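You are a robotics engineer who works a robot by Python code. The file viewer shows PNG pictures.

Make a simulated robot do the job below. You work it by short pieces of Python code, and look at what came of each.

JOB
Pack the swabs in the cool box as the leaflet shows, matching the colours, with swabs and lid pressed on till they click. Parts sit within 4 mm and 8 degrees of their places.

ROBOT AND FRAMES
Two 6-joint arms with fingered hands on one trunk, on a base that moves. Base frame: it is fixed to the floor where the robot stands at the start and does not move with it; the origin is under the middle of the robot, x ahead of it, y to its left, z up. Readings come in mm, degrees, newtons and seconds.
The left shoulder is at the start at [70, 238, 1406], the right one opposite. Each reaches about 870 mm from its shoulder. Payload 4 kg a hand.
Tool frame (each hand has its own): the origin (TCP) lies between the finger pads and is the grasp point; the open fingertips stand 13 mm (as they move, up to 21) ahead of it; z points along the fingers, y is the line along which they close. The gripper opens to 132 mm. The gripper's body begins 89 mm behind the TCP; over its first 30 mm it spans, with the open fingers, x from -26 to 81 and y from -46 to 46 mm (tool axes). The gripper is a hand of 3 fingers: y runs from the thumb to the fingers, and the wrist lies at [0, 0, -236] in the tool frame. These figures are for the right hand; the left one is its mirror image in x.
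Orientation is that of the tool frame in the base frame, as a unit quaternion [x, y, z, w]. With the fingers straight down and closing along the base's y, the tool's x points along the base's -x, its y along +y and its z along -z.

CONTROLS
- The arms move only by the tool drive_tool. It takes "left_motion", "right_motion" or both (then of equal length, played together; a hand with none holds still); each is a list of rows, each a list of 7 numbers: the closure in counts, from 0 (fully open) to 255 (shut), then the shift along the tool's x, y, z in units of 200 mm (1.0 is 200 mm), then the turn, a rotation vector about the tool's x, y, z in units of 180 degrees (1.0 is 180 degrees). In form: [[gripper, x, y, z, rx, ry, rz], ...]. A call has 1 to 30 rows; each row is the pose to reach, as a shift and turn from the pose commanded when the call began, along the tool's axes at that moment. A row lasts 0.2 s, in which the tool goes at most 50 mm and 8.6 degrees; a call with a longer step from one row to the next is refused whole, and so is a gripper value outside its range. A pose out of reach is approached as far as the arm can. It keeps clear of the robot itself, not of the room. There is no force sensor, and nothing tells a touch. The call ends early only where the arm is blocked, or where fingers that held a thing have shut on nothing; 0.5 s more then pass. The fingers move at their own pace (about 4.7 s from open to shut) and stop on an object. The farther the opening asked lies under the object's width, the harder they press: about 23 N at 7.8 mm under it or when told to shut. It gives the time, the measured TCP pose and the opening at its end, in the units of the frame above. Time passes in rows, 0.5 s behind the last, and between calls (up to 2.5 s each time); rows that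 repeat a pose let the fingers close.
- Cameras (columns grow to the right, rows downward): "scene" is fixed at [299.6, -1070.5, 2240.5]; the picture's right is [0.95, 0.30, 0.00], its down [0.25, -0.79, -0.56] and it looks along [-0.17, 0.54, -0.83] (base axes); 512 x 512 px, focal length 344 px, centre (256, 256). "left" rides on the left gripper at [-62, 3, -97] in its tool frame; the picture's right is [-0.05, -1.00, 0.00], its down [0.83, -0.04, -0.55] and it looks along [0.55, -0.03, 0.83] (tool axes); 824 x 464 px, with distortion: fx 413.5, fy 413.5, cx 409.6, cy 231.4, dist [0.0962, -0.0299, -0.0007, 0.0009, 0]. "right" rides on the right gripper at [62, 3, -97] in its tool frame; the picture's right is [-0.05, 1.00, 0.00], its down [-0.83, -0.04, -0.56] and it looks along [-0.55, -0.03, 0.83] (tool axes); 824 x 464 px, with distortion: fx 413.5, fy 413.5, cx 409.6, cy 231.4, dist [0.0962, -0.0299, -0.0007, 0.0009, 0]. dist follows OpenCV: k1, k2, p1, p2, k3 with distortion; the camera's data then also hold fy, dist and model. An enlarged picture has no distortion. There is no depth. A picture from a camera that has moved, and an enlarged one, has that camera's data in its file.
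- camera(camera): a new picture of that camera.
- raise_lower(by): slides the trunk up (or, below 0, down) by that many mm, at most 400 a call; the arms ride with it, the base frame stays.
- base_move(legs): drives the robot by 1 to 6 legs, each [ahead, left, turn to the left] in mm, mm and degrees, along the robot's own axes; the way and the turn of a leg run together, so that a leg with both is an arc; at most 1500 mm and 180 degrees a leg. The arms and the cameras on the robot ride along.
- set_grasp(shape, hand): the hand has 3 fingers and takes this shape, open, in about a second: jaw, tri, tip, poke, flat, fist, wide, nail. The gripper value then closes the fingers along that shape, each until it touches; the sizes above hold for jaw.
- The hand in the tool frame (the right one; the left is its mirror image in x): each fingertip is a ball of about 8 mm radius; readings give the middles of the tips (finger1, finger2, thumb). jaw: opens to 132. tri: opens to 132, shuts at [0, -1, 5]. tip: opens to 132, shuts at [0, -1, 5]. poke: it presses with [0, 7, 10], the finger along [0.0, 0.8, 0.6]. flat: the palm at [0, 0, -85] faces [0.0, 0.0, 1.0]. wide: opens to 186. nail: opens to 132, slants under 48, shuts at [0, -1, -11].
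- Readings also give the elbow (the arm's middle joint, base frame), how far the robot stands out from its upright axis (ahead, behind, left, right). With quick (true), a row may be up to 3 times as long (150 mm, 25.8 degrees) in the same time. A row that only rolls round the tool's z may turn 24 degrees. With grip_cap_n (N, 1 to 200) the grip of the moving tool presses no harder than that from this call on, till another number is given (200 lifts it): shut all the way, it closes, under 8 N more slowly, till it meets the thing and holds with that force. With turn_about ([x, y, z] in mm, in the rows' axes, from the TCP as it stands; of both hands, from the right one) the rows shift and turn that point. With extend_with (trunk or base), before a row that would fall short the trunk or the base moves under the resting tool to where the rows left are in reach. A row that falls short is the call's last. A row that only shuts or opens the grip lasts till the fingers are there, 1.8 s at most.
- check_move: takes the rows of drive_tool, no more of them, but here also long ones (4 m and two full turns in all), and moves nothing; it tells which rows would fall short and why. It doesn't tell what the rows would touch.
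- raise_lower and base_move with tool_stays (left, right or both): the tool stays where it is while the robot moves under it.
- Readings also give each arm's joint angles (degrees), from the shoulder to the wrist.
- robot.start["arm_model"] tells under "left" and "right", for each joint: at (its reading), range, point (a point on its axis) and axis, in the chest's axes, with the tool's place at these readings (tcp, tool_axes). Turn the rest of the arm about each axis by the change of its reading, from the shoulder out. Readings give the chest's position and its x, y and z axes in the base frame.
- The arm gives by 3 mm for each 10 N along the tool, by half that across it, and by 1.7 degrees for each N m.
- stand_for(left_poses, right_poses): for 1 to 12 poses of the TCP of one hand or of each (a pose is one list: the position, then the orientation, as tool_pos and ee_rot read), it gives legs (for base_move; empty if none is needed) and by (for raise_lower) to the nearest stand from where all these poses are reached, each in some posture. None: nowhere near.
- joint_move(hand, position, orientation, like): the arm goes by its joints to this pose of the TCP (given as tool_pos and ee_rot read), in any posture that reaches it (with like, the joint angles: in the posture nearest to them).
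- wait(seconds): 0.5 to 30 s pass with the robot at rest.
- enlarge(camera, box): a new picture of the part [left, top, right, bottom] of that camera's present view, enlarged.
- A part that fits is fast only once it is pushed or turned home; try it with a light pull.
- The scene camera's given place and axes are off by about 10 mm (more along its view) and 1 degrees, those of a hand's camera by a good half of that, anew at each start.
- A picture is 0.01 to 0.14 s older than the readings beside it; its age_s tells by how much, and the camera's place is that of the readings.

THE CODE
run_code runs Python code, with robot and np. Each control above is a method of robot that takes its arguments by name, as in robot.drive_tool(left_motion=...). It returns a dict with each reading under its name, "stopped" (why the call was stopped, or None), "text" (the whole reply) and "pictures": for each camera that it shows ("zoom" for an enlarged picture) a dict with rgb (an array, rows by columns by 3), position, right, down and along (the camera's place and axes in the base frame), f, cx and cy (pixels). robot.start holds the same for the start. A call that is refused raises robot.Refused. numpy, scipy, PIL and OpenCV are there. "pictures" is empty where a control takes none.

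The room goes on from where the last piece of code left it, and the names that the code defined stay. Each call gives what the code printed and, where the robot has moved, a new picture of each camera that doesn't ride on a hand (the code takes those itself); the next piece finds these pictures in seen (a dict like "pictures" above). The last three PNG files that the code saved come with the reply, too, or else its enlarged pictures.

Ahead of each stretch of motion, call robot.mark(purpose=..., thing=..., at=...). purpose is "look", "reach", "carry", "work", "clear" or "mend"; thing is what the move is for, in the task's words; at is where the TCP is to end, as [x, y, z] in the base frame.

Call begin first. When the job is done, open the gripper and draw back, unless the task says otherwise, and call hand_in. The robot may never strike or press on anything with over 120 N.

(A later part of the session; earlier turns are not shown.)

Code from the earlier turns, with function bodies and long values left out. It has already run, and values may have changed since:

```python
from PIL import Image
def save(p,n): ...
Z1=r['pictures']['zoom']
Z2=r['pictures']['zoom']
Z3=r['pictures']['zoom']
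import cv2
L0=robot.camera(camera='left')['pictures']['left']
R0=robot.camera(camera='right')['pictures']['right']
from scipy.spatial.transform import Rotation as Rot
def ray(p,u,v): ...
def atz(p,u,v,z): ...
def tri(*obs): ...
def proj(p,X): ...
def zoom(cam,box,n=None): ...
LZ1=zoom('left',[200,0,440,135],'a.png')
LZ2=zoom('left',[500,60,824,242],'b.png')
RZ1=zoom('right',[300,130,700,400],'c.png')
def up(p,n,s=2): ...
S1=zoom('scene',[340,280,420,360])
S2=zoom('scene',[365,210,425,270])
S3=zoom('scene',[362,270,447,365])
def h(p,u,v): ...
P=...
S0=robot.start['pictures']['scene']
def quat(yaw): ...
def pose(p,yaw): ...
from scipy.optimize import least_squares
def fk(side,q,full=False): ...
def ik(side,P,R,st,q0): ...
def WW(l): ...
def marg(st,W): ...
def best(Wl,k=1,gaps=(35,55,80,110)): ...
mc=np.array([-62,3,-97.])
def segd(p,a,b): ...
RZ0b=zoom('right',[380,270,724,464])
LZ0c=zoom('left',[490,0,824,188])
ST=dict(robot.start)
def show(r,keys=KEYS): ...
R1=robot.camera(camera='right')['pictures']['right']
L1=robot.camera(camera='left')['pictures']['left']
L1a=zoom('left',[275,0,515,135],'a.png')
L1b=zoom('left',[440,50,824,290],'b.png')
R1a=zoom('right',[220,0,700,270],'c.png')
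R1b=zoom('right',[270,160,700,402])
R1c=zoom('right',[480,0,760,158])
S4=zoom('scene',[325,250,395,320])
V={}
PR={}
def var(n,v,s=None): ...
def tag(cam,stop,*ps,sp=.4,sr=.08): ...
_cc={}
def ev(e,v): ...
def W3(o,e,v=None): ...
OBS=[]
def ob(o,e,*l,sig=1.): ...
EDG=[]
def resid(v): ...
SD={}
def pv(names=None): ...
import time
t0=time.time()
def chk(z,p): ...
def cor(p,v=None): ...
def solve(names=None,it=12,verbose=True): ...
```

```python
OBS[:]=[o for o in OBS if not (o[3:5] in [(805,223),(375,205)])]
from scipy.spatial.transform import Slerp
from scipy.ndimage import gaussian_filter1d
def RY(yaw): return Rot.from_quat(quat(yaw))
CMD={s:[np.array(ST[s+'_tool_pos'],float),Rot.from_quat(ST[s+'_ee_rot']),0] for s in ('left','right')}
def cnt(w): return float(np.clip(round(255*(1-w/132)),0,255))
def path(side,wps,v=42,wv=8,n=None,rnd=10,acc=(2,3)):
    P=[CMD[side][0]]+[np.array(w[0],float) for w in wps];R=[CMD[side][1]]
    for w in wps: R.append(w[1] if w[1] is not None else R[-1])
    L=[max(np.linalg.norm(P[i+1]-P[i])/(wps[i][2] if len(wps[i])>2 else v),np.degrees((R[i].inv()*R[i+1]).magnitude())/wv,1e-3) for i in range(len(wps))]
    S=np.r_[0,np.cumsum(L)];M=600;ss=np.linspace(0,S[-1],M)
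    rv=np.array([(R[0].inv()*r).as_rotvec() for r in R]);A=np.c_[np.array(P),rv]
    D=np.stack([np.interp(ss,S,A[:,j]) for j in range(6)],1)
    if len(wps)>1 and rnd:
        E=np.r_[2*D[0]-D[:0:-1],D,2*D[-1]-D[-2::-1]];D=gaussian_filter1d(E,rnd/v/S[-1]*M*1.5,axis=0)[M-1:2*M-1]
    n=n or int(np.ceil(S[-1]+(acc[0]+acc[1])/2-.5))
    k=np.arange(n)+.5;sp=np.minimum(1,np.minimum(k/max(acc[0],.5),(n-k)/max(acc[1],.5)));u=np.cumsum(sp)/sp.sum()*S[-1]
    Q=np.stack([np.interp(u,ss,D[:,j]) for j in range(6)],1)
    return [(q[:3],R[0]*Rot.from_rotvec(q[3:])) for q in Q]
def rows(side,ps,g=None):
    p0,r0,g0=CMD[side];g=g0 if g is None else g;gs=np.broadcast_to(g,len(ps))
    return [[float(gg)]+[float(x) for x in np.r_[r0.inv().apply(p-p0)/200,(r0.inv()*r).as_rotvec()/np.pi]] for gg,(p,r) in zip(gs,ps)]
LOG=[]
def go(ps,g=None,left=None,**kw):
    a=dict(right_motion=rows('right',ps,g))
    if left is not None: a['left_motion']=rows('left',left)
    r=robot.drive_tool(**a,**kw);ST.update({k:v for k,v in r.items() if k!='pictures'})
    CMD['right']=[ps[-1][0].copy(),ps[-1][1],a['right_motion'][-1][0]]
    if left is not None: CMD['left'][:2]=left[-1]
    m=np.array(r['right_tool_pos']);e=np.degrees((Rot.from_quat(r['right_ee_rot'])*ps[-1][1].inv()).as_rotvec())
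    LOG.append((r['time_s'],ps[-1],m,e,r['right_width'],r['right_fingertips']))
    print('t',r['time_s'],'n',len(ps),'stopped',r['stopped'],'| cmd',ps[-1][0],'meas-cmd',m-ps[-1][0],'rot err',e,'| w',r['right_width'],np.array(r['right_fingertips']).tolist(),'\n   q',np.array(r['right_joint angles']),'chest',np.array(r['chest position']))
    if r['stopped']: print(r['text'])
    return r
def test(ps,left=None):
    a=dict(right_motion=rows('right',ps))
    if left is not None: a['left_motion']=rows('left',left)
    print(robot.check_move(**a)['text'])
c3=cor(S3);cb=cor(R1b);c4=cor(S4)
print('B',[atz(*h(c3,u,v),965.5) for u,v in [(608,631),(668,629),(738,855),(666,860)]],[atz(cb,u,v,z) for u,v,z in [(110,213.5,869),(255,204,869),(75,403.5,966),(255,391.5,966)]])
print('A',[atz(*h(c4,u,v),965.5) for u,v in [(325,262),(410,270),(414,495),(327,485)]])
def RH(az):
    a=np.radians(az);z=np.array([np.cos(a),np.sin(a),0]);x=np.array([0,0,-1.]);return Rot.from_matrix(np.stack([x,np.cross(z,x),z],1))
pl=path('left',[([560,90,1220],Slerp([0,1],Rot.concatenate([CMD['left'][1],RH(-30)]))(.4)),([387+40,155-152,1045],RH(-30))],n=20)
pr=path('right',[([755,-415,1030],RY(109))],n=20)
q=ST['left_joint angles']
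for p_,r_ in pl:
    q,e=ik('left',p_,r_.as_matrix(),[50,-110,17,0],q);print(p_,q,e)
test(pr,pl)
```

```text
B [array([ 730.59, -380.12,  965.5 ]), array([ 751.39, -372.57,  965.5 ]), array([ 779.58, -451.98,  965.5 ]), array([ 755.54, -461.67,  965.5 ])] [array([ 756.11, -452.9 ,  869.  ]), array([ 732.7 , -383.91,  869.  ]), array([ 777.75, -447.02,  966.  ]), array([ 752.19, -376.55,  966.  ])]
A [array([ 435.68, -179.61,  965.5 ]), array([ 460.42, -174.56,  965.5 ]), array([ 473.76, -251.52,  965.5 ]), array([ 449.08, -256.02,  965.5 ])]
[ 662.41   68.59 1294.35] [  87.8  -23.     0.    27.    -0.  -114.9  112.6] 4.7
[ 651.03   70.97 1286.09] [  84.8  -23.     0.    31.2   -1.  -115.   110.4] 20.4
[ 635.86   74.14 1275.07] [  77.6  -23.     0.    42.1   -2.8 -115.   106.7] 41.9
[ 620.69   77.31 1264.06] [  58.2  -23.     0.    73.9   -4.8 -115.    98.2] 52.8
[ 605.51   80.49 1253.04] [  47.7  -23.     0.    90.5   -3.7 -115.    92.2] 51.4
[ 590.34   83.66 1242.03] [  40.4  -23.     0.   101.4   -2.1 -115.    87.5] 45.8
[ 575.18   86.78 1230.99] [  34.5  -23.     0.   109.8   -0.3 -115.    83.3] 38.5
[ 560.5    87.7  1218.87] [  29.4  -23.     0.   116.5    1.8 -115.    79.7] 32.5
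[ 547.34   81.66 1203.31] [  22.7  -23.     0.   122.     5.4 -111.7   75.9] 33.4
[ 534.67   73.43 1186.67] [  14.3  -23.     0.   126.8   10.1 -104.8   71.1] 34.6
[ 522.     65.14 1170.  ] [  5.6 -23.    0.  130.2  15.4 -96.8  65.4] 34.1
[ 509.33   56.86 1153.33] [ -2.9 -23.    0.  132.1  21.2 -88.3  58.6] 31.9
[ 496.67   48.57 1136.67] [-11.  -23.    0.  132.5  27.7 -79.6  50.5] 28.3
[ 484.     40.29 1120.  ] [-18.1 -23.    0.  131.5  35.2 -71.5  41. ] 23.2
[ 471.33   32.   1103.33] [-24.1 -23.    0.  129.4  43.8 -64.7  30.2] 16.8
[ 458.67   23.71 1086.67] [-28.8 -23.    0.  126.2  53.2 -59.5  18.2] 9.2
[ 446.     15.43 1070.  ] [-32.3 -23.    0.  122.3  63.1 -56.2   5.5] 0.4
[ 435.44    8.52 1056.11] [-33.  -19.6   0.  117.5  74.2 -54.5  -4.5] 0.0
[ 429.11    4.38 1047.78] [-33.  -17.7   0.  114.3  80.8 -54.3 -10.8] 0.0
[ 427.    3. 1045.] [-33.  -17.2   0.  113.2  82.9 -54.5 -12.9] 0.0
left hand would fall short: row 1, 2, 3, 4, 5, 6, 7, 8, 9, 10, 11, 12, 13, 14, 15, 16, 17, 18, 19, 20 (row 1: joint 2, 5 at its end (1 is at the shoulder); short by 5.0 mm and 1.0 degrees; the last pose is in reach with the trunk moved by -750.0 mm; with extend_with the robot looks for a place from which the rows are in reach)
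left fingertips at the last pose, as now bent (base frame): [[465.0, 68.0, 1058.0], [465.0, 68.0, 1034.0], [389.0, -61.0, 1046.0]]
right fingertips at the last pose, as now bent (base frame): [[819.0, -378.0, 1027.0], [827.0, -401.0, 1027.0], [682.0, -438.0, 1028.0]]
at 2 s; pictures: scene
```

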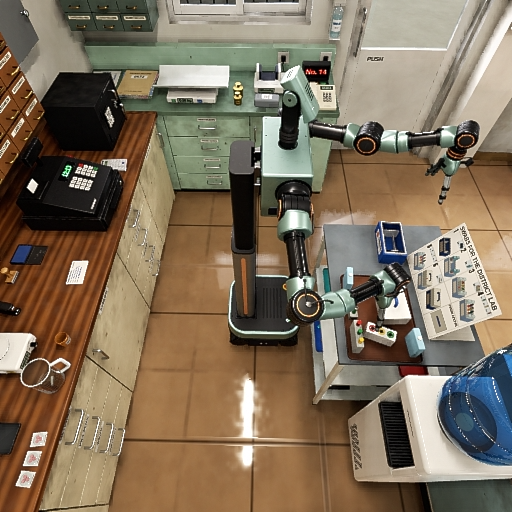

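```python
def fkw(side,q,st):
    Rb=Rot.from_euler('z',st[2],degrees=True).as_matrix(); o=np.array([st[0],st[1],1404.3+st[3]])+Rb@np.array([3.3,-2.8,0])
    p,r=fk(side,q);return o+Rb@p,Rot.from_matrix(Rb@r)
ST1=[50,-110,17,0];ql0=np.array(ST['left_joint angles'])
print(fkw('left',ql0,ST1)[0],CMD['left'][0])
def jpath(q1,n=22):
    k=np.arange(n)+.5;sp=np.minimum(1,np.minimum(k/2,(n-k)/3));u=np.cumsum(sp)/sp.sum()
    return [fkw('left',ql0+(q1-ql0)*t,ST1) for t in u]
cands={}
for az,haz,D,el in [(-22,-35,380,27),(-25,-40,380,27),(-28,-42,370,27),(-32,-46,370,27),(-36,-48,360,27)]:
    C=np.array([617,73,955])-D*np.array([np.cos(np.radians(az))*np.cos(np.radians(el)),np.sin(np.radians(az))*np.cos(np.radians(el)),-np.sin(np.radians(el))])
    Pp=C-RH(haz).apply(mc)+[40,-152,-15]
    q,e=ik('left',Pp,RH(haz).as_matrix(),ST1,[-33,-10,0,110,83,-54,-13]);pl=jpath(q);cands[az]=pl
    print(az,Pp,q,e,'minz',min(p[2] for p,_ in pl),'maxx',max(p[0] for p,_ in pl));print(robot.check_move(left_motion=rows('left',pl))['text'])
```

```text
[ 661.34   69.85 1300.81] [ 666.2   67.8 1297.1]
-22 [ 420.81  -10.26 1050.52] [-32.1 -16.8   0.  113.8  81.  -59.2 -10.5] 0.0 minz 1029.687537405091 maxx 675.057587776228
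left hand would fall short: row 1, 4, 5, 6, 7, 8, 9, 10, 11, 12, 13, 14, 15, 16, 17, 18, 19, 20, 21, 22 (row 1: joint 2, 5 at its end (1 is at the shoulder); short by 5.0 mm and 2.0 degrees; the last pose is in reach with the trunk moved by -700.0 mm; with extend_with the robot looks for a place from which the rows are in reach)
left fingertips at the last pose, as now bent (base frame): [[464.0, 51.0, 1063.0], [464.0, 51.0, 1039.0], [377.0, -71.0, 1051.0]]
-25 [ 422.52   -0.56 1050.52] [-27.9 -10.8   0.  112.3  83.5 -61.3  -6.7] 0.0 minz 1026.8825455127662 maxx 676.586160026205
left hand would fall short: row 1, 7, 8, 9, 10, 11, 12, 13, 14, 15, 16, 17, 18, 19, 20, 21, 22 (row 1: joint 2, 5 at its end (1 is at the shoulder); short by 4.0 mm and 2.0 degrees; the last pose is in reach with the trunk moved by 50.0 mm; with extend_with the robot looks for a place from which the rows are in reach)
left fingertips at the last pose, as now bent (base frame): [[470.0, 56.0, 1064.0], [470.0, 56.0, 1040.0], [373.0, -57.0, 1051.0]]
-28 [ 435.99    8.64 1045.98] [-23.7  -7.8   0.  109.   85.2 -61.7  -5.3] 0.0 minz 1026.8217740440105 maxx 677.8518817118688
left hand would fall short: row 1, 9, 10, 11, 12, 13, 14, 15, 16, 17, 18, 19, 20, 21, 22 (row 1: joint 2, 5 at its end (1 is at the shoulder); short by 4.0 mm and 2.0 degrees; another posture of the arm reaches the last pose; with extend_with the robot looks for a place from which the rows are in reach)
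left fingertips at the last pose, as now bent (base frame): [[485.0, 63.0, 1059.0], [485.0, 63.0, 1035.0], [384.0, -46.0, 1046.0]]
-32 [ 442.65   23.84 1045.98] [-19.1  -2.8   0.  106.   88.6 -63.8  -3.3] 0.0 minz 1028.5054556747991 maxx 679.1304677458245
left hand would fall short: row 1, 14, 15, 16, 17, 18, 19, 20, 21, 22 (row 1: joint 2, 5 at its end (1 is at the shoulder); short by 4.0 mm and 2.0 degrees; another posture of the arm reaches the last pose; with extend_with the robot looks for a place from which the rows are in reach)
left fingertips at the last pose, as now bent (base frame): [[496.0, 75.0, 1058.0], [496.0, 75.0, 1034.0], [387.0, -28.0, 1046.0]]
-36 [ 460.17   35.45 1041.44] [-14.1  -0.7   0.  101.3  90.5 -65.2  -3. ] 0.0 minz 1031.203946759389 maxx 679.7257352864641
left hand would fall short: row 1 (row 1: joint 2, 5 at its end (1 is at the shoulder); short by 4.0 mm and 2.0 degrees; another posture of the arm reaches the last pose; with extend_with the robot looks for a place from which the rows are in reach)
left fingertips at the last pose, as now bent (base frame): [[515.0, 84.0, 1055.0], [515.0, 84.0, 1031.0], [403.0, -14.0, 1043.0]]
at 2 s; pictures: scene
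```

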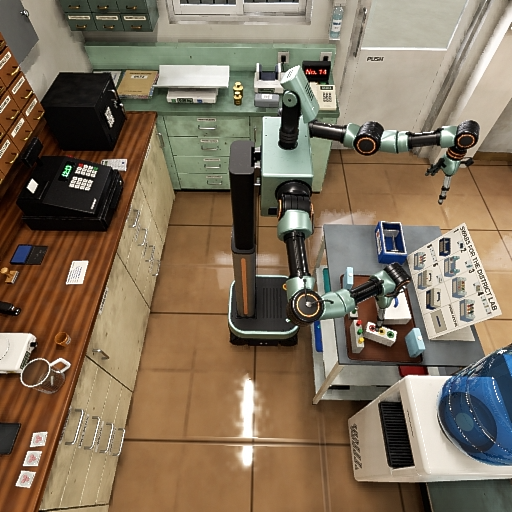

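```python
az,haz,D,el=-34,-50,400,27
C=np.array([617,73,955])-D*np.array([np.cos(np.radians(az))*np.cos(np.radians(el)),np.sin(np.radians(az))*np.cos(np.radians(el)),-np.sin(np.radians(el))])
Pp=C-RH(haz).apply(mc)+[40,-152,-15]
q1,e=ik('left',Pp,RH(haz).as_matrix(),ST1,[-33,-10,0,110,83,-54,-13]);print(Pp,q1)
N=20;k=np.arange(N)+.5;sp=np.minimum(1,np.minimum((k+1)/2,(N-k)/3));u=np.cumsum(sp)/sp.sum()
off=CMD['left'][0]-fkw('left',ql0,ST1)[0];pl=[]
for t in u:
    tt=np.full(7,t);tt[1]=1-(1-t)**2;tt[3]=1-(1-t)**1.5
    p_,r_=fkw('left',ql0+(q1-ql0)*tt,ST1);pl.append((p_+off*(1-t),r_))
pp=CMD['left'][:2]
for p_,r_ in pl:
    print(p_,np.linalg.norm(p_-pp[0]).round(1),np.degrees((pp[1].inv()*r_).magnitude()).round(1),min((p_+r_.apply([0,s*84,13]))[2] for s in(1,-1)).round());pp=(p_,r_)
pr=path('right',[([755,-415,1020],RY(109))],n=N)
test(pr,pl)
```

```text
[ 421.58   44.06 1059.6 ] [-19.3   4.5   0.  108.6  94.4 -65.6  -0.6]
[ 677.88   74.09 1279.32] 22.2 7.3 1258.0
[ 689.89   82.95 1256.15] 27.6 8.9 1225.0
[ 697.61   91.83 1233.68] 25.4 8.4 1196.0
[ 700.93  100.14 1212.05] 23.4 8.0 1169.0
[ 699.86  107.24 1191.43] 21.8 7.7 1146.0
[ 694.54  112.59 1172.03] 20.8 7.5 1126.0
[ 685.2   115.77 1154.05] 20.5 7.3 1109.0
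[ 672.15  116.49 1137.67] 21.0 7.1 1095.0
[ 655.76  114.69 1123.06] 22.0 6.9 1084.0
[ 636.44  110.47 1110.35] 23.5 6.7 1076.0
[ 614.63  104.1  1099.63] 25.1 6.5 1071.0
[ 590.8    96.02 1090.91] 26.6 6.1 1068.0
[ 565.48   86.79 1084.13] 27.8 5.8 1066.0
[ 539.19   77.03 1079.1 ] 28.5 5.4 1066.0
[ 512.46   67.43 1075.44] 28.6 5.0 1067.0
[ 485.8    58.65 1072.54] 28.2 4.6 1068.0
[ 459.62   51.29 1069.4 ] 27.4 4.2 1068.0
[ 438.31   46.61 1065.36] 22.2 3.3 1065.0
[ 425.7    44.56 1061.4 ] 13.4 1.9 1061.0
[ 421.5    44.01 1059.49] 4.7 0.6 1059.0
every row is in reach
left fingertips at the last pose, as now bent (base frame): [[478.0, 91.0, 1072.0], [478.0, 91.0, 1048.0], [363.0, -4.0, 1060.0]]
right fingertips at the last pose, as now bent (base frame): [[819.0, -378.0, 1017.0], [827.0, -401.0, 1017.0], [682.0, -438.0, 1018.0]]
at 2 s; pictures: scene
```

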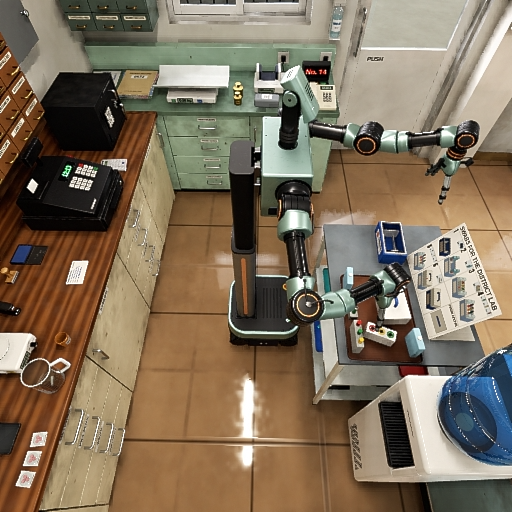

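```python
N=22;k=np.arange(N)+.5;sp=np.minimum(1,np.minimum((k+1)/2,(N-k)/3));u=np.cumsum(sp)/sp.sum();pl=[]
for t in u:
    tt=np.full(7,t);tt[1]=1-(1-t)**2;tt[3]=1-(1-t)**1.5
    p_,r_=fkw('left',ql0+(q1-ql0)*tt,ST1);pl.append((p_+off*(1-t),r_))
pr=path('right',[([755,-415,1015],RY(108.6))],n=N)
robot.mark(purpose='reach',thing='far cool pack',at=[755,-415,1015])
r=go(pr,np.linspace(10,cnt(54),N).round(),left=pl);print(r['left_tool_pos'],r['left_joint angles'],r['pictures'].keys())
def shot(cam,stop,n=None,**kw):
    p=robot.camera(camera=cam)['pictures'][cam];tag(cam,stop,p,**kw)
    if n: save(p,n)
    return p
def zs(cam,stop,box,n=None):
    p=zoom(cam,box);tag(cam,stop,p)
    if n: (up if cam=='scene' else save)(p,n)
    return p
R2=shot('right','R2','r.png');L2=shot('left','L2','l.png')
S5=zs('scene',None,[385,285,465,365],'a.png')
```

```text
t 7.5 n 22 stopped None | cmd [ 755. -415. 1015.] meas-cmd [-3.1  0.9  1.3] rot err [ 0.28 -0.2  -0.12] | w 54.0 [[12.4, 33.5, 4.9], [-11.4, 34.3, 4.2], [0.1, -35.6, 4.2]] 
   q [  43.1   29.5    0.    54.8   21.6 -100.8  -18.3] chest [  52.  -110.3 1405.1]
[416.8, 48.1, 1059.2] [-19.9, 5.6, 0.0, 109.0, 95.9, -65.3, -1.5] dict_keys([])
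at 8 s; pictures: scene, r.png, l.png, a.png
```

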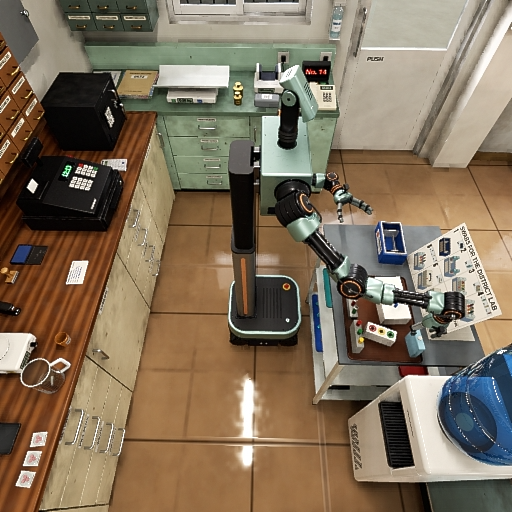

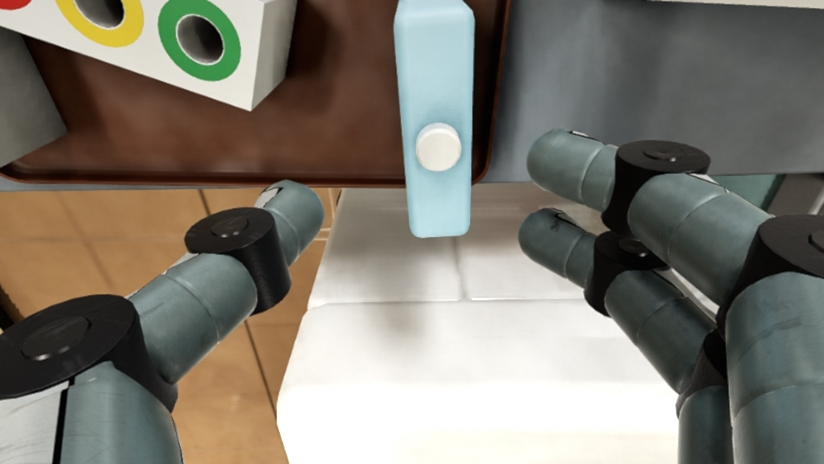

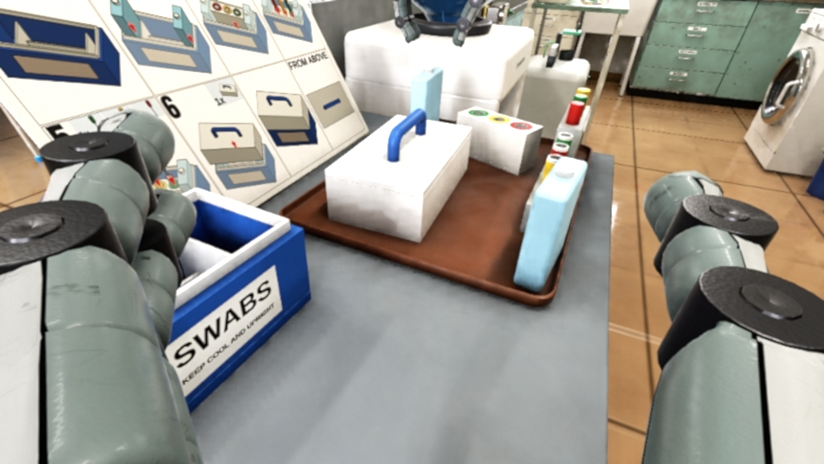

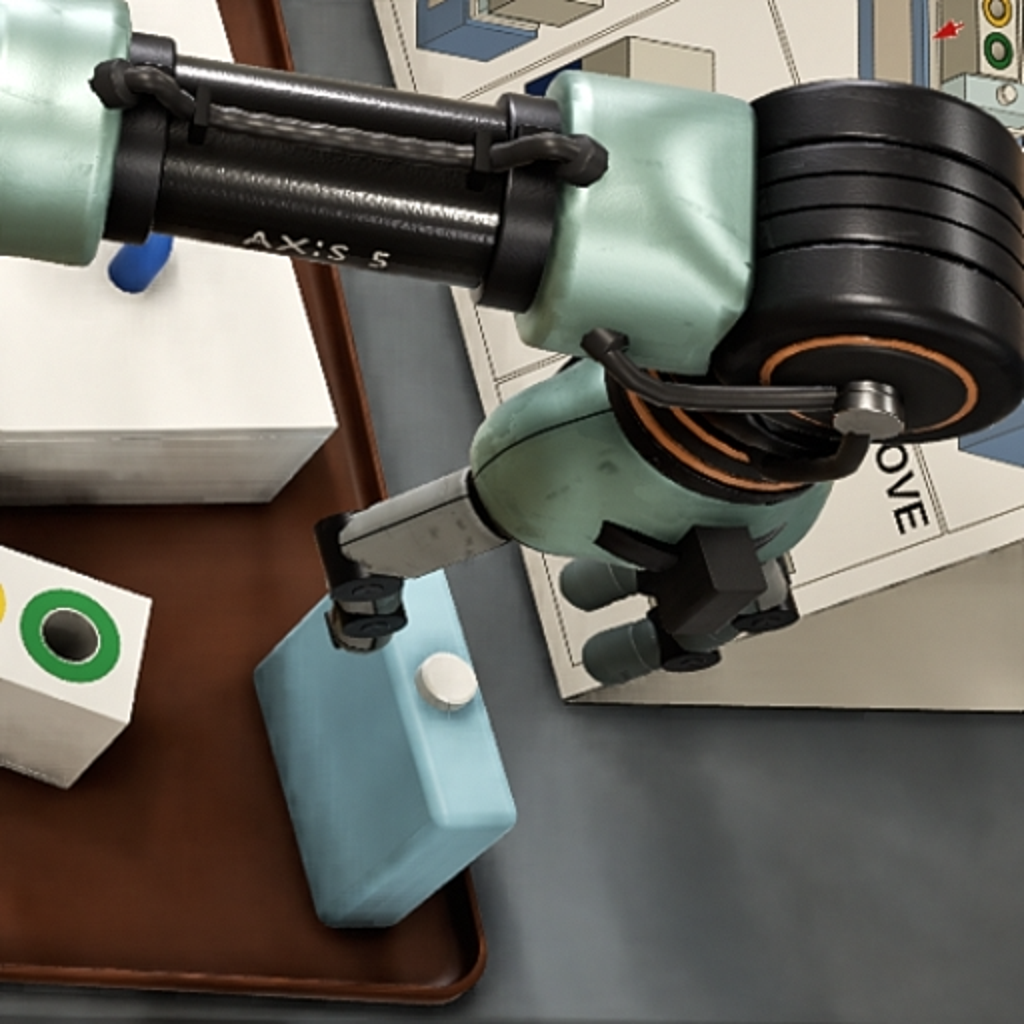

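```python
L2a=zs('left','L2',[340,0,553,120],'a.png');L2b=zs('left','L2',[290,70,630,260],'b.png');L2c=zs('left','L2',[130,170,400,322],'c.png')
R2a=zs('right','R2',[100,0,520,236])
```

```text
at 8 s; pictures: a.png, b.png, c.png
```

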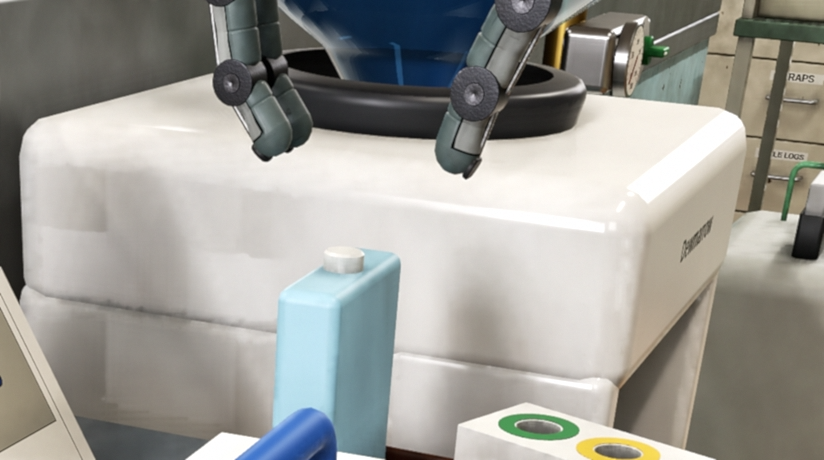

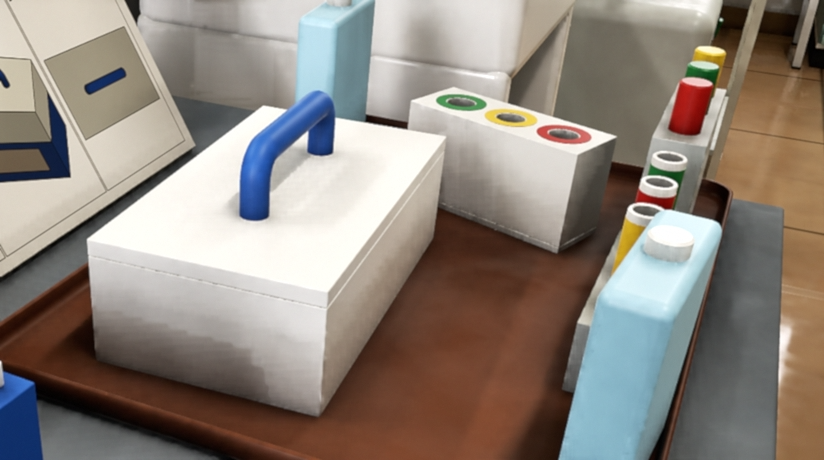

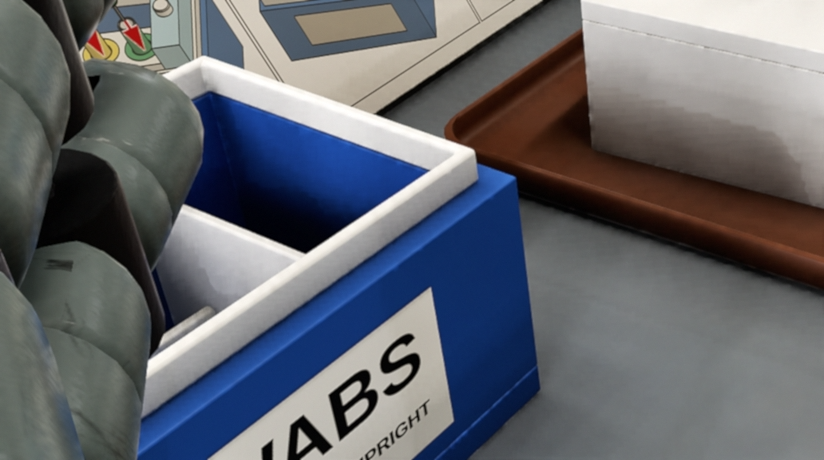

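```python
save(R2a,'a.png');zoom('left',[0,0,360,203],'b.png');zoom('left',[380,0,490,62],'c.png')
```

```text
at 8 s; pictures: a.png, b.png, c.png
```

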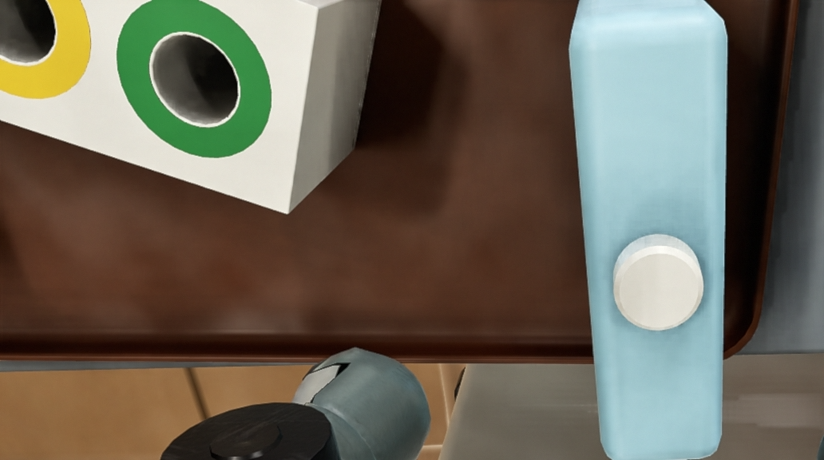

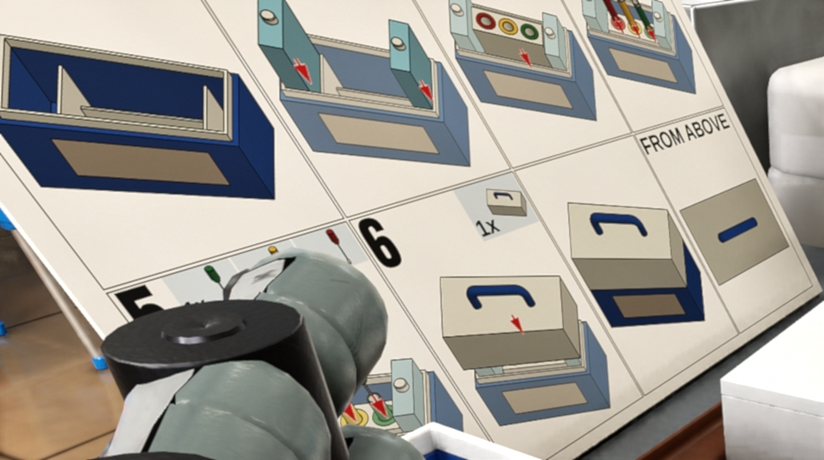

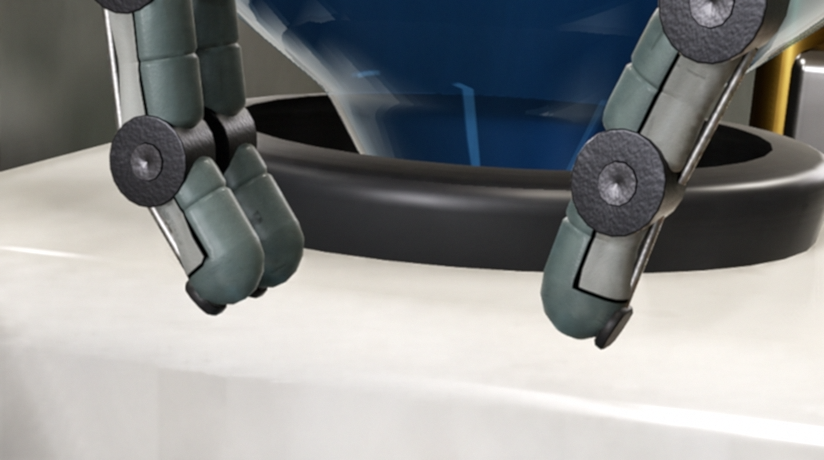

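```python
ob('pB',None,(R2a,658.5,287),(L2a,344,252),h(S5,449,679))
ob('k','0,-kp,kz',(R2a,195,79.5),(L2a,539,427),(L2b,461,102));ob('k','0,0,kz',(L2b,511,117.5));ob('k','0,kp,kz',(L2b,564,134))
ob('k','-kw,-kl,kz',(R2a,288,214),(L2a,524,402));ob('k','kw,-kl,kz',(R2a,319,7),(L2a,458,424));ob('k','-kw,kl,kz',(L2b,617,137));ob('k','kw,kl,kz',(L2b,579,154));ob('k','kw,kl,yz',(L2b,557,253))
ob('l','lw,ll,lz',(L2b,87,239));ob('l','-lw,ll,lz',(L2b,329,293));ob('l','-lw,-ll,lz',(L2b,446,137));ob('l','lw,-ll,lz',(L2b,264,106));ob('l','-lw,ll,yz',(L2b,319,416));ob('l','lw,ll,yz',(L2b,96,360),(L2c,592,149))
ob('pA',None,(L2b,670,236));ob('tg',None,(L2b,669,158));ob('tr',None,(L2b,659,183));ob('cr',None,(L2b,696.5,82));ob('cg',None,(L2b,704,65.5));ob('cy',None,(L2b,711,50))
ob('b','-rw,-rl,rz',(L2c,474,149),sig=1.5);ob('b','rw,-rl,rz',(L2c,204,56),sig=1.5);ob('b','-sw,-sl,sz',(L2c,517,177));ob('b','-sw,-sl,tz',(L2c,540,391));var('fz',870);ob('b','-sw,-sl,fz',(L2c,538,366));ob('b','-rw,-rl,sz',(L2c,478,181))
MC=np.array([62,3,-97.]);MA=np.array([-.555,-.028,.831]);MA/=np.linalg.norm(MA);MR=np.cross(MA,[0,0,1.]);MR/=np.linalg.norm(MR);MM=np.stack([MR,np.cross(MA,MR),MA],1);print(MM.T.round(4).tolist())
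for p,tp,tq in [(R0,robot.start['right_tool_pos'],robot.start['right_ee_rot']),(R1,[547.9,-413.1,1087],[-0.148,0.989,0.001,-0.002]),(R2,ST['right_tool_pos'],ST['right_ee_rot'])]:
    Rt=Rot.from_quat(tq).inv();print(Rt.apply(p['position']-tp),Rt.apply(p['along']).round(4).tolist(),Rt.apply(p['right']).round(4).tolist())
for p,tp,tq in [(L0,robot.start['left_tool_pos'],robot.start['left_ee_rot']),(L1,[666.2,67.8,1297.1],[-0.149,0.989,0.001,-0.004]),(L2,ST['left_tool_pos'],ST['left_ee_rot'])]:
    Rt=Rot.from_quat(tq).inv();print(Rt.apply(p['position']-tp),Rt.apply(p['along']).round(4).tolist(),Rt.apply(p['right']).round(4).tolist())
STOP={'R0':R0,'R1':R1,'R2':R2}
def tool(s,v=None):
    v=v or V;p=STOP[s];R0_=np.stack([p['right'],p['down'],p['along']],1)
    R=R0_@cv2.Rodrigues(np.radians([v[f'{s}r{i}'] for i in range(3)]))[0]@MM.T
    return p['position']+R0_@np.array([v[f'{s}t{i}'] for i in range(3)])-R@MC,R
_W3=W3
def W3(o,e,v=None):
    v=v or V
    if o in STOP:
        p,R=tool(o,v);return p+R@np.array(ev(e,v))
    return _W3(o,e,v)
solve();pv()
def overlay(p,polys,n,s=2):
    im=cv2.resize(p['rgb'],None,fx=s,fy=s,interpolation=cv2.INTER_CUBIC);c=cor(p)
    for i,X in enumerate(polys):
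        X=np.array(X);X=np.concatenate([np.linspace(a,b,8) for a,b in zip(X[:-1],X[1:])])
        uv=((proj(c,X)+.5)*s-.5);cv2.polylines(im,[(uv*16).round().astype(np.int32)],False,(255,0,255),1,cv2.LINE_AA,4)
    Image.fromarray(im).save(n)
def ball(p,X,r):
    d=X-cor(p)['position'];d/=np.linalg.norm(d);a=np.cross(d,[.3,.2,1]);a/=np.linalg.norm(a);b=np.cross(d,a);t=np.linspace(0,2*np.pi,33)[:,None];return X+r*(a*np.cos(t)+b*np.sin(t))
tp,tR=tool('R2');tips=[tp+tR@t for t in np.array(ST['right_fingertips'])];print(tp)
L2d=zs('left','L2',[380,0,490,62])
for p,nm in ((R2,'a.png'),(L2d,'b.png'),(S5,'c.png')): overlay(p,[ball(p,t,8) for t in tips],nm)
```

```text
[[-0.0504, 0.9987, 0.0], [-0.8302, -0.0419, -0.5559], [-0.5552, -0.028, 0.8313]]
[ 61.     1.58 -98.06] [-0.5561, -0.0272, 0.8307] [-0.0504, 0.9988, -0.001]
[ 61.63   4.05 -97.17] [-0.5535, -0.03, 0.8323] [-0.0534, 0.9985, 0.0004]
[ 61.59   3.66 -97.77] [-0.5553, -0.0282, 0.8312] [-0.0505, 0.9987, 0.0002]
[-63.32   2.3  -98.21] [0.5521, -0.0237, 0.8334] [-0.0502, -0.9987, 0.0049]
[-63.09   4.07 -98.67] [0.5538, -0.0275, 0.8322] [-0.0495, -0.9988, 0.0001]
[-64.2    2.79 -96.01] [0.5557, -0.0284, 0.8309] [-0.0513, -0.9987, 0.0002]
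it 4 rms 0.61 mad 0.35
scenet0=7.33±3.05, scener0=-0.18±0.09, scenet1=-3.41±3.12, scener1=-0.33±0.11, scenet2=-12.08±3.33, scener2=-0.38±0.09, leftt0=-2.01±1.22, leftr0=-0.14±0.09, leftt1=6.92±0.70, leftr1=0.14±0.08, leftt2=0.84±1.61, leftr2=0.24±0.09, rightt0=-2.99±0.81, rightr0=0.43±0.11, rightt1=3.34±0.73, rightr1=-0.55±0.13, rightt2=7.29±0.99, rightr2=-0.17±0.11, L0t0=0.14±0.35, L0r0=-0.03±0.06, L0t1=0.04±0.37, L0r1=0.13±0.06, L0t2=-0.15±0.33, L0r2=-0.04±0.05, L1t0=0.09±0.36, L1r0=-0.04±0.06, L1t1=0.07±0.37, L1r1=-0.08±0.06, L1t2=0.40±0.33, L1r2=0.02±0.05, R0t0=0.16±0.35, R0r0=0.02±0.07, R0t1=-0.24±0.35, R0r1=-0.01±0.07, R0t2=-0.40±0.35, R0r2=-0.01±0.07, R1t0=-0.22±0.35, R1r0=-0.02±0.07, R1t1=0.26±0.36, R1r1=-0.01±0.07, R1t2=0.34±0.33, R1r2=-0.01±0.07, bx=618.36±0.78, by=75.47±1.31, ba=12.82±0.09, rw=48.04±0.18, rl=93.00±0.29, iw=44.23±0.26, il=90.00±100.00, rz=944.85±0.82, sw=54.73±0.17, sl=99.44±0.27, sz=935.36±0.76, tz=860.80±0.78, dl=60.28±0.20, dz=921.26±1.02, gw=24.34±0.15, gz=887.26±1.03, kx=625.14±0.45, ky=-411.05±0.53, ka=86.08±0.13, kw=21.77±0.11, kl=57.72±0.16, kz=924.78±0.81, kp=35.83±0.16, lx=651.29±0.57, ly=-238.87±0.74, la=18.92±0.10, lw=54.61±0.17, ll=99.63±0.25, lz=926.19±0.79, yz=865.46±0.78, tx=498.76±0.48, ty=-314.40±0.72, ta=15.06±0.15, tw=15.72±0.15, tl=55.59±0.17, thz=900.60±0.83, sx=536.26±0.44, sy=-454.01±0.55, sa=15.02±0.18, shw=13.78±0.15, shl=55.75±0.19, shz=940.66±0.89, tgX=508.09±0.44, tgY=-348.71±0.67, tgZ=948.54±0.84, trX=498.60±0.46, trY=-313.97±0.72, trZ=948.72±0.82, tyyX=489.22±0.49, tyyY=-279.35±0.80, tyyZ=948.86±0.86, crX=526.82±0.44, crY=-419.21±0.59, crZ=965.97±0.88, cgX=536.05±0.46, cgY=-453.94±0.57, cgZ=966.40±0.93, cyX=545.40±0.47, cyY=-488.50±0.56, cyZ=966.21±0.93, pAX=457.56±0.52, pAY=-212.50±0.96, pAZ=970.28±0.82, pBX=758.82±0.64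, pBY=-414.17±0.53, pBZ=970.70±0.94, scenef=-0.00±0.00, leftf=0.00±0.00, rightf=-0.00±0.00, R2t0=0.03±0.39, R2r0=0.00±0.08, R2t1=0.01±0.39, R2r1=0.01±0.08, R2t2=0.10±0.38, R2r2=0.01±0.08, L2t0=-0.25±0.37, L2r0=0.07±0.07, L2t1=-0.06±0.40, L2r1=-0.05±0.07, L2t2=-0.25±0.35, L2r2=0.03±0.06, fz=870.34±0.81
[ 752.71 -414.33 1016.99]
at 8 s; pictures: a.png, b.png, c.png
```

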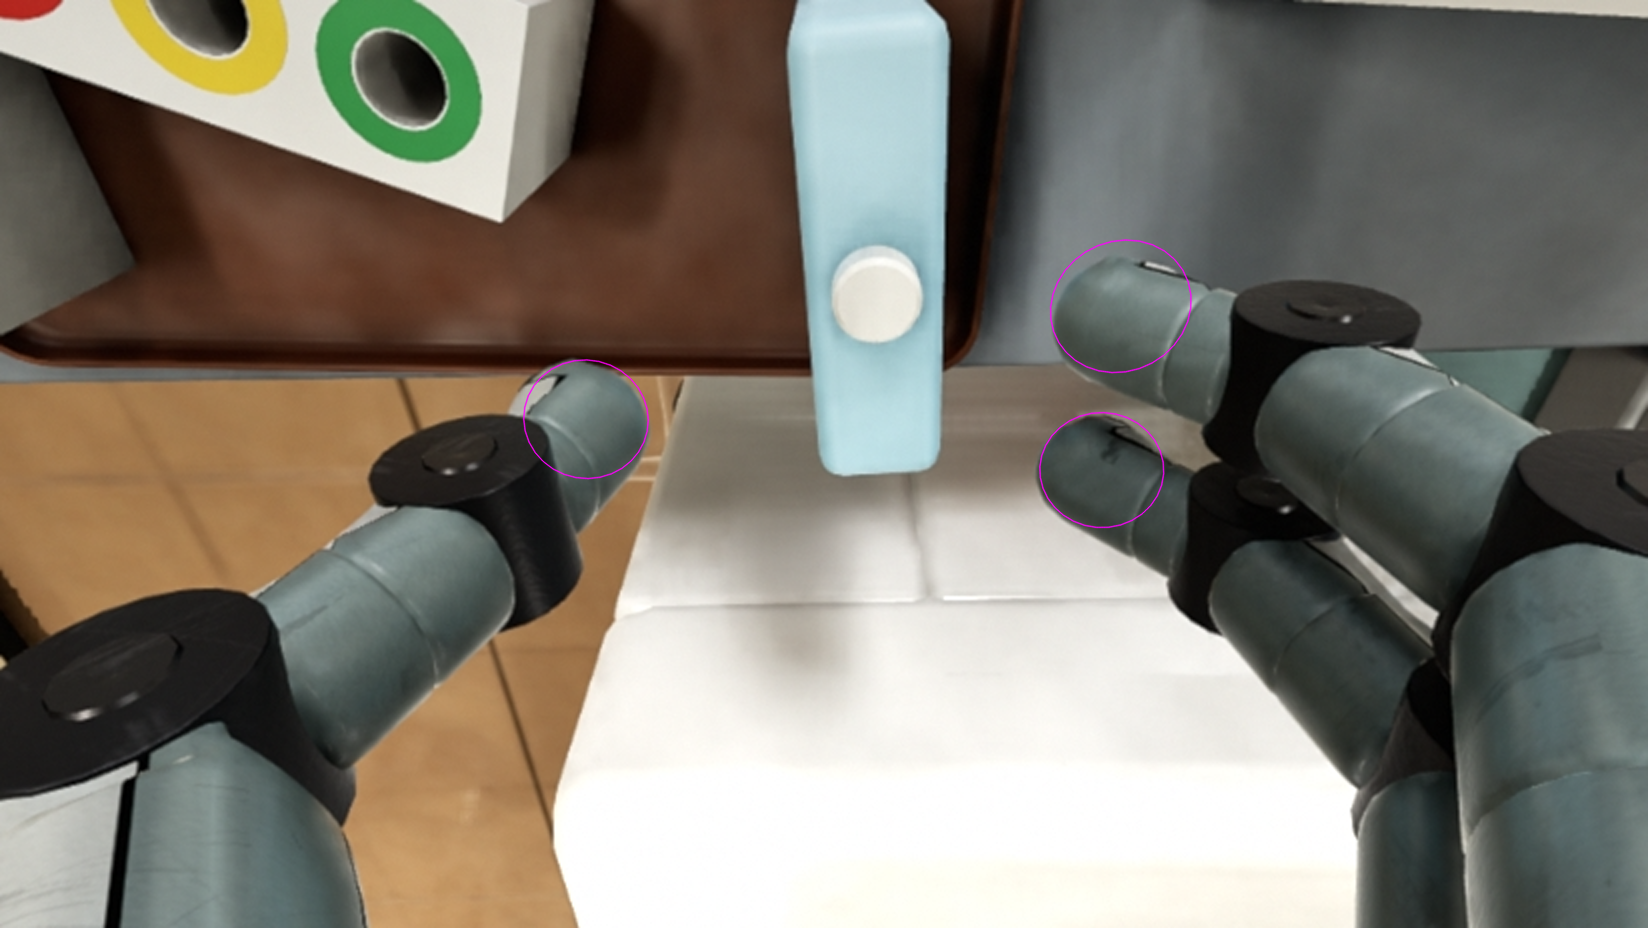

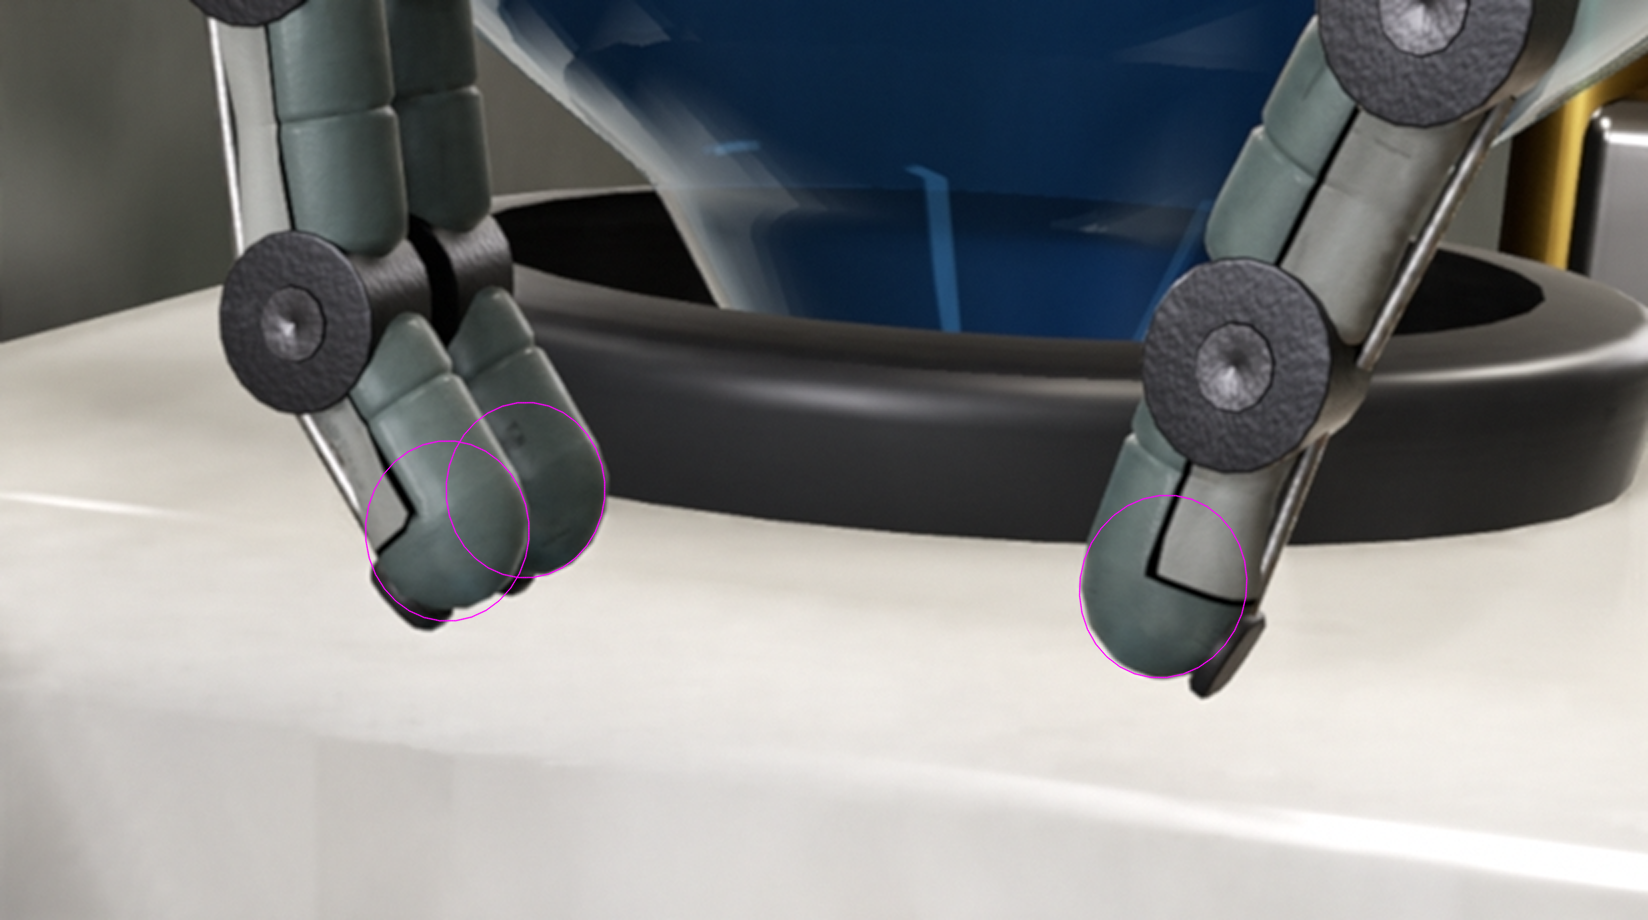

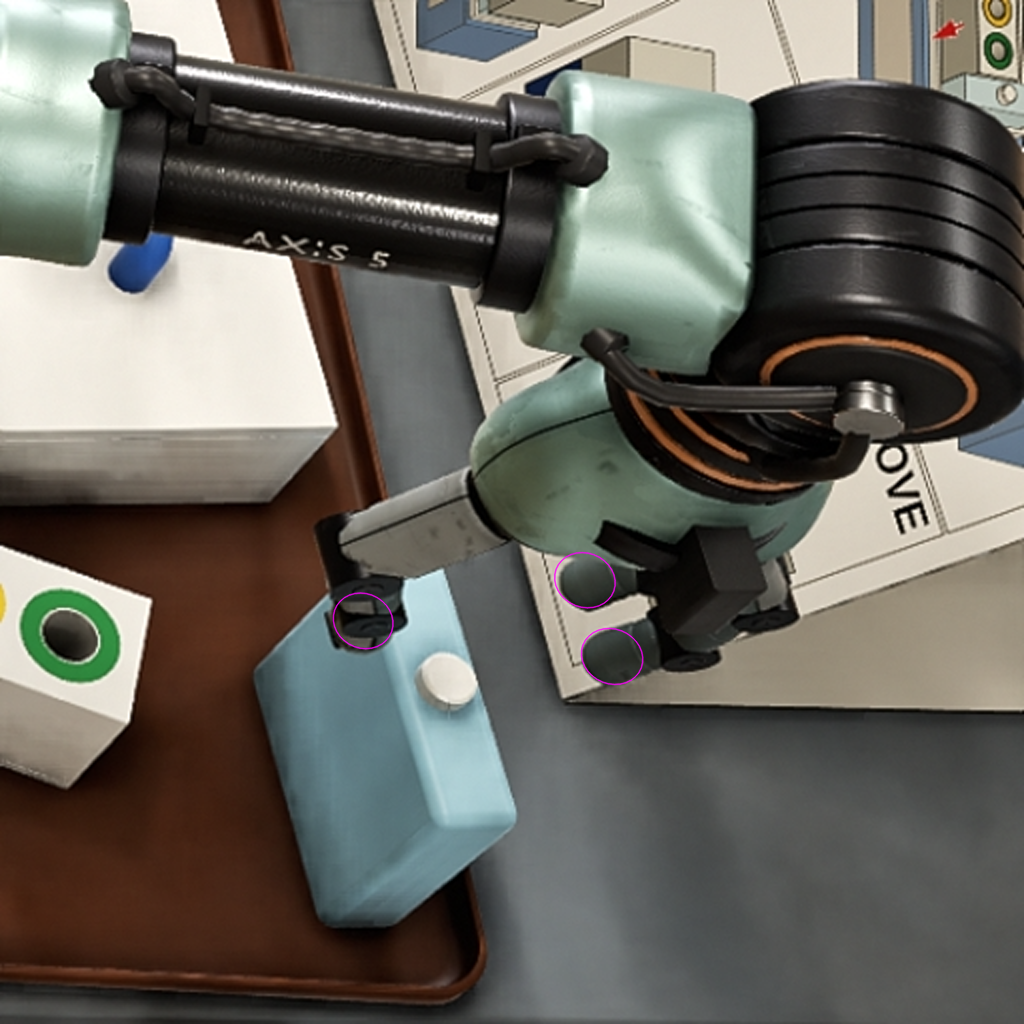

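```python
from scipy.ndimage import map_coordinates,gaussian_filter
def edge(p,fn,sr=4,sig=1.,mn=4,store=True):
    c=cor(p);uv=proj(c,fn(V));t=np.gradient(uv,axis=0);t/=np.linalg.norm(t,axis=1)[:,None];nr=np.c_[-t[:,1],t[:,0]]
    if 'sm' not in p: p['sm']=gaussian_filter(p['rgb'].astype(float),(.7,.7,0))
    H,Wd=p['rgb'].shape[:2];s=np.arange(-sr,sr+.01,.25);keep=[];out=[]
    for i in range(len(uv)):
        q=uv[i]+s[:,None,None]*nr[i]+np.array([-2,-1,0,1,2])[None,:,None]*t[i]
        if q.min()<1 or q[...,0].max()>Wd-2 or q[...,1].max()>H-2: continue
        pr_=np.stack([map_coordinates(p['sm'][...,ch],[q[...,1],q[...,0]],order=1).mean(1) for ch in range(3)],1)
        g=np.linalg.norm(gaussian_filter1d(pr_,2.5,axis=0,order=1,mode='nearest'),axis=1)*4;j=int(g.argmax())
        if j<3 or j>len(s)-4 or g[j]<mn: continue
        dj=.5*(g[j-1]-g[j+1])/(g[j-1]-2*g[j]+g[j+1]);keep.append(i);out.append(uv[i]+nr[i]*(s[j]+.25*dj))
    if len(keep)<2: return None
    keep=np.array(keep);E=(p,lambda v,fn=fn,keep=keep:fn(v)[keep],np.array(out),nr[keep],sig)
    if store: EDG.append(E)
    return E
def line(o,a,b,t0=.12,t1=.88,n=6):
    t=np.linspace(t0,t1,n)[:,None];return lambda v:W3(o,a,v)*(1-t)+W3(o,b,v)*t
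def sil(p,o,a,b,r,side,t0=.12,t1=.88,n=6):
    t=np.linspace(t0,t1,n)[:,None];C=cor(p)['position']
    def fn(v):
        A,B=(a(v),b(v)) if callable(a) else (W3(o,a,v),W3(o,b,v));ax=(B-A)/np.linalg.norm(B-A);d=C-A;d=d-ax*(d@ax);D=np.linalg.norm(d);d/=D;rr=ev(r,v)
        return A*(1-t)+B*t+rr*(side*np.sqrt(1-(rr/D)**2)*np.cross(ax,d)+rr/D*d)
    return fn
def packsil(p,o,z0='yz'):
    out=[];hs=['(pw-pr)','(pl-pr)'];zz=[f'{z0}+pr',f'{z0}+ph-pr']
    E=lambda s:f'{s[0]}*{hs[0]},{s[1]}*{hs[1]},{zz[s[2]>0]}'
    C=cor(p)['position'];O=W3(o,'0,0,0');Ax=np.array([W3(o,e)-O for e in('1,0,0','0,1,0','0,0,1')])
    import itertools
    for ax in range(3):
        j,k=[i for i in range(3) if i!=ax]
        for sj,sk in itertools.product((1,-1),repeat=2):
            s=[0,0,0];s[j]=sj;s[k]=sk;s[ax]=-1;a=E(s);s[ax]=1;b=E(s);A=W3(o,a)
            if ((C-A)@Ax[j]*sj>0)!=((C-A)@Ax[k]*sk>0):
                side=np.sign(np.cross(Ax[ax],C-A)@(Ax[j]*sj+Ax[k]*sk));out.append(sil(p,o,a,b,'pr',side))
    return out
for k_,v_ in dict(Bx=758.8,By=-414.2,Ba=18.6,Ax=457.6,Ay=-212.5,Aa=10,pw=12.5,pl=42.5,ph=100).items():var(k_,v_)
var('pr',4,.3);var('pc',105)
OBS[:]=[(('A','0,0,yz+pc')+o[2:]) if o[0]=='pA' else (('B','0,0,yz+pc')+o[2:]) if o[0]=='pB' else o for o in OBS]
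for it in range(2):
    EDG.clear()
    for o,ps in (('B',[R2a,R1b,S3,S5,L2a]),('A',[LZ2,L1b,S4,L2b])):
        for p in ps:
            for f in packsil(p,o): edge(p,f,sr=6-2*it,sig=1.2)
    solve('Bx By Ba Ax Ay Aa pw pl ph pr pc'.split());pv('Bx By Ba Ax Ay Aa pw pl ph pr pc')
def rect(o,w,l,z): return [W3(o,f'{a}*({w}),{b}*({l}),{z}') for a,b in((1,1),(1,-1),(-1,-1),(-1,1),(1,1))]
overlay(R2a,[f(V) for f in packsil(R2a,'B')],'a.png');overlay(S3,[f(V) for f in packsil(S3,'B')],'b.png')
V['il']=89
overlay(L1a,[rect('b','rw','rl','rz'),rect('b','iw','il','sz'),rect('b','iw','dl','dz'),rect('b','gw','dl','gz'),rect('b','sw','sl','sz')],'c.png')
```

```text
it 2 rms 0.68 mad 0.32
Bx=758.84±0.05, By=-414.40±0.08, Ba=19.33±0.12, Ax=457.02±0.07, Ay=-212.45±0.10, Aa=9.64±0.15, pw=12.88±0.06, pl=43.27±0.09, ph=99.07±0.12, pr=4.10±0.23, pc=104.95±0.21
it 1 rms 0.59 mad 0.31
Bx=758.84±0.05, By=-414.43±0.08, Ba=19.37±0.12, Ax=457.03±0.07, Ay=-212.45±0.10, Aa=9.65±0.15, pw=12.88±0.06, pl=43.28±0.09, ph=99.07±0.12, pr=4.15±0.23, pc=104.95±0.21
at 8 s; pictures: a.png, b.png, c.png
```

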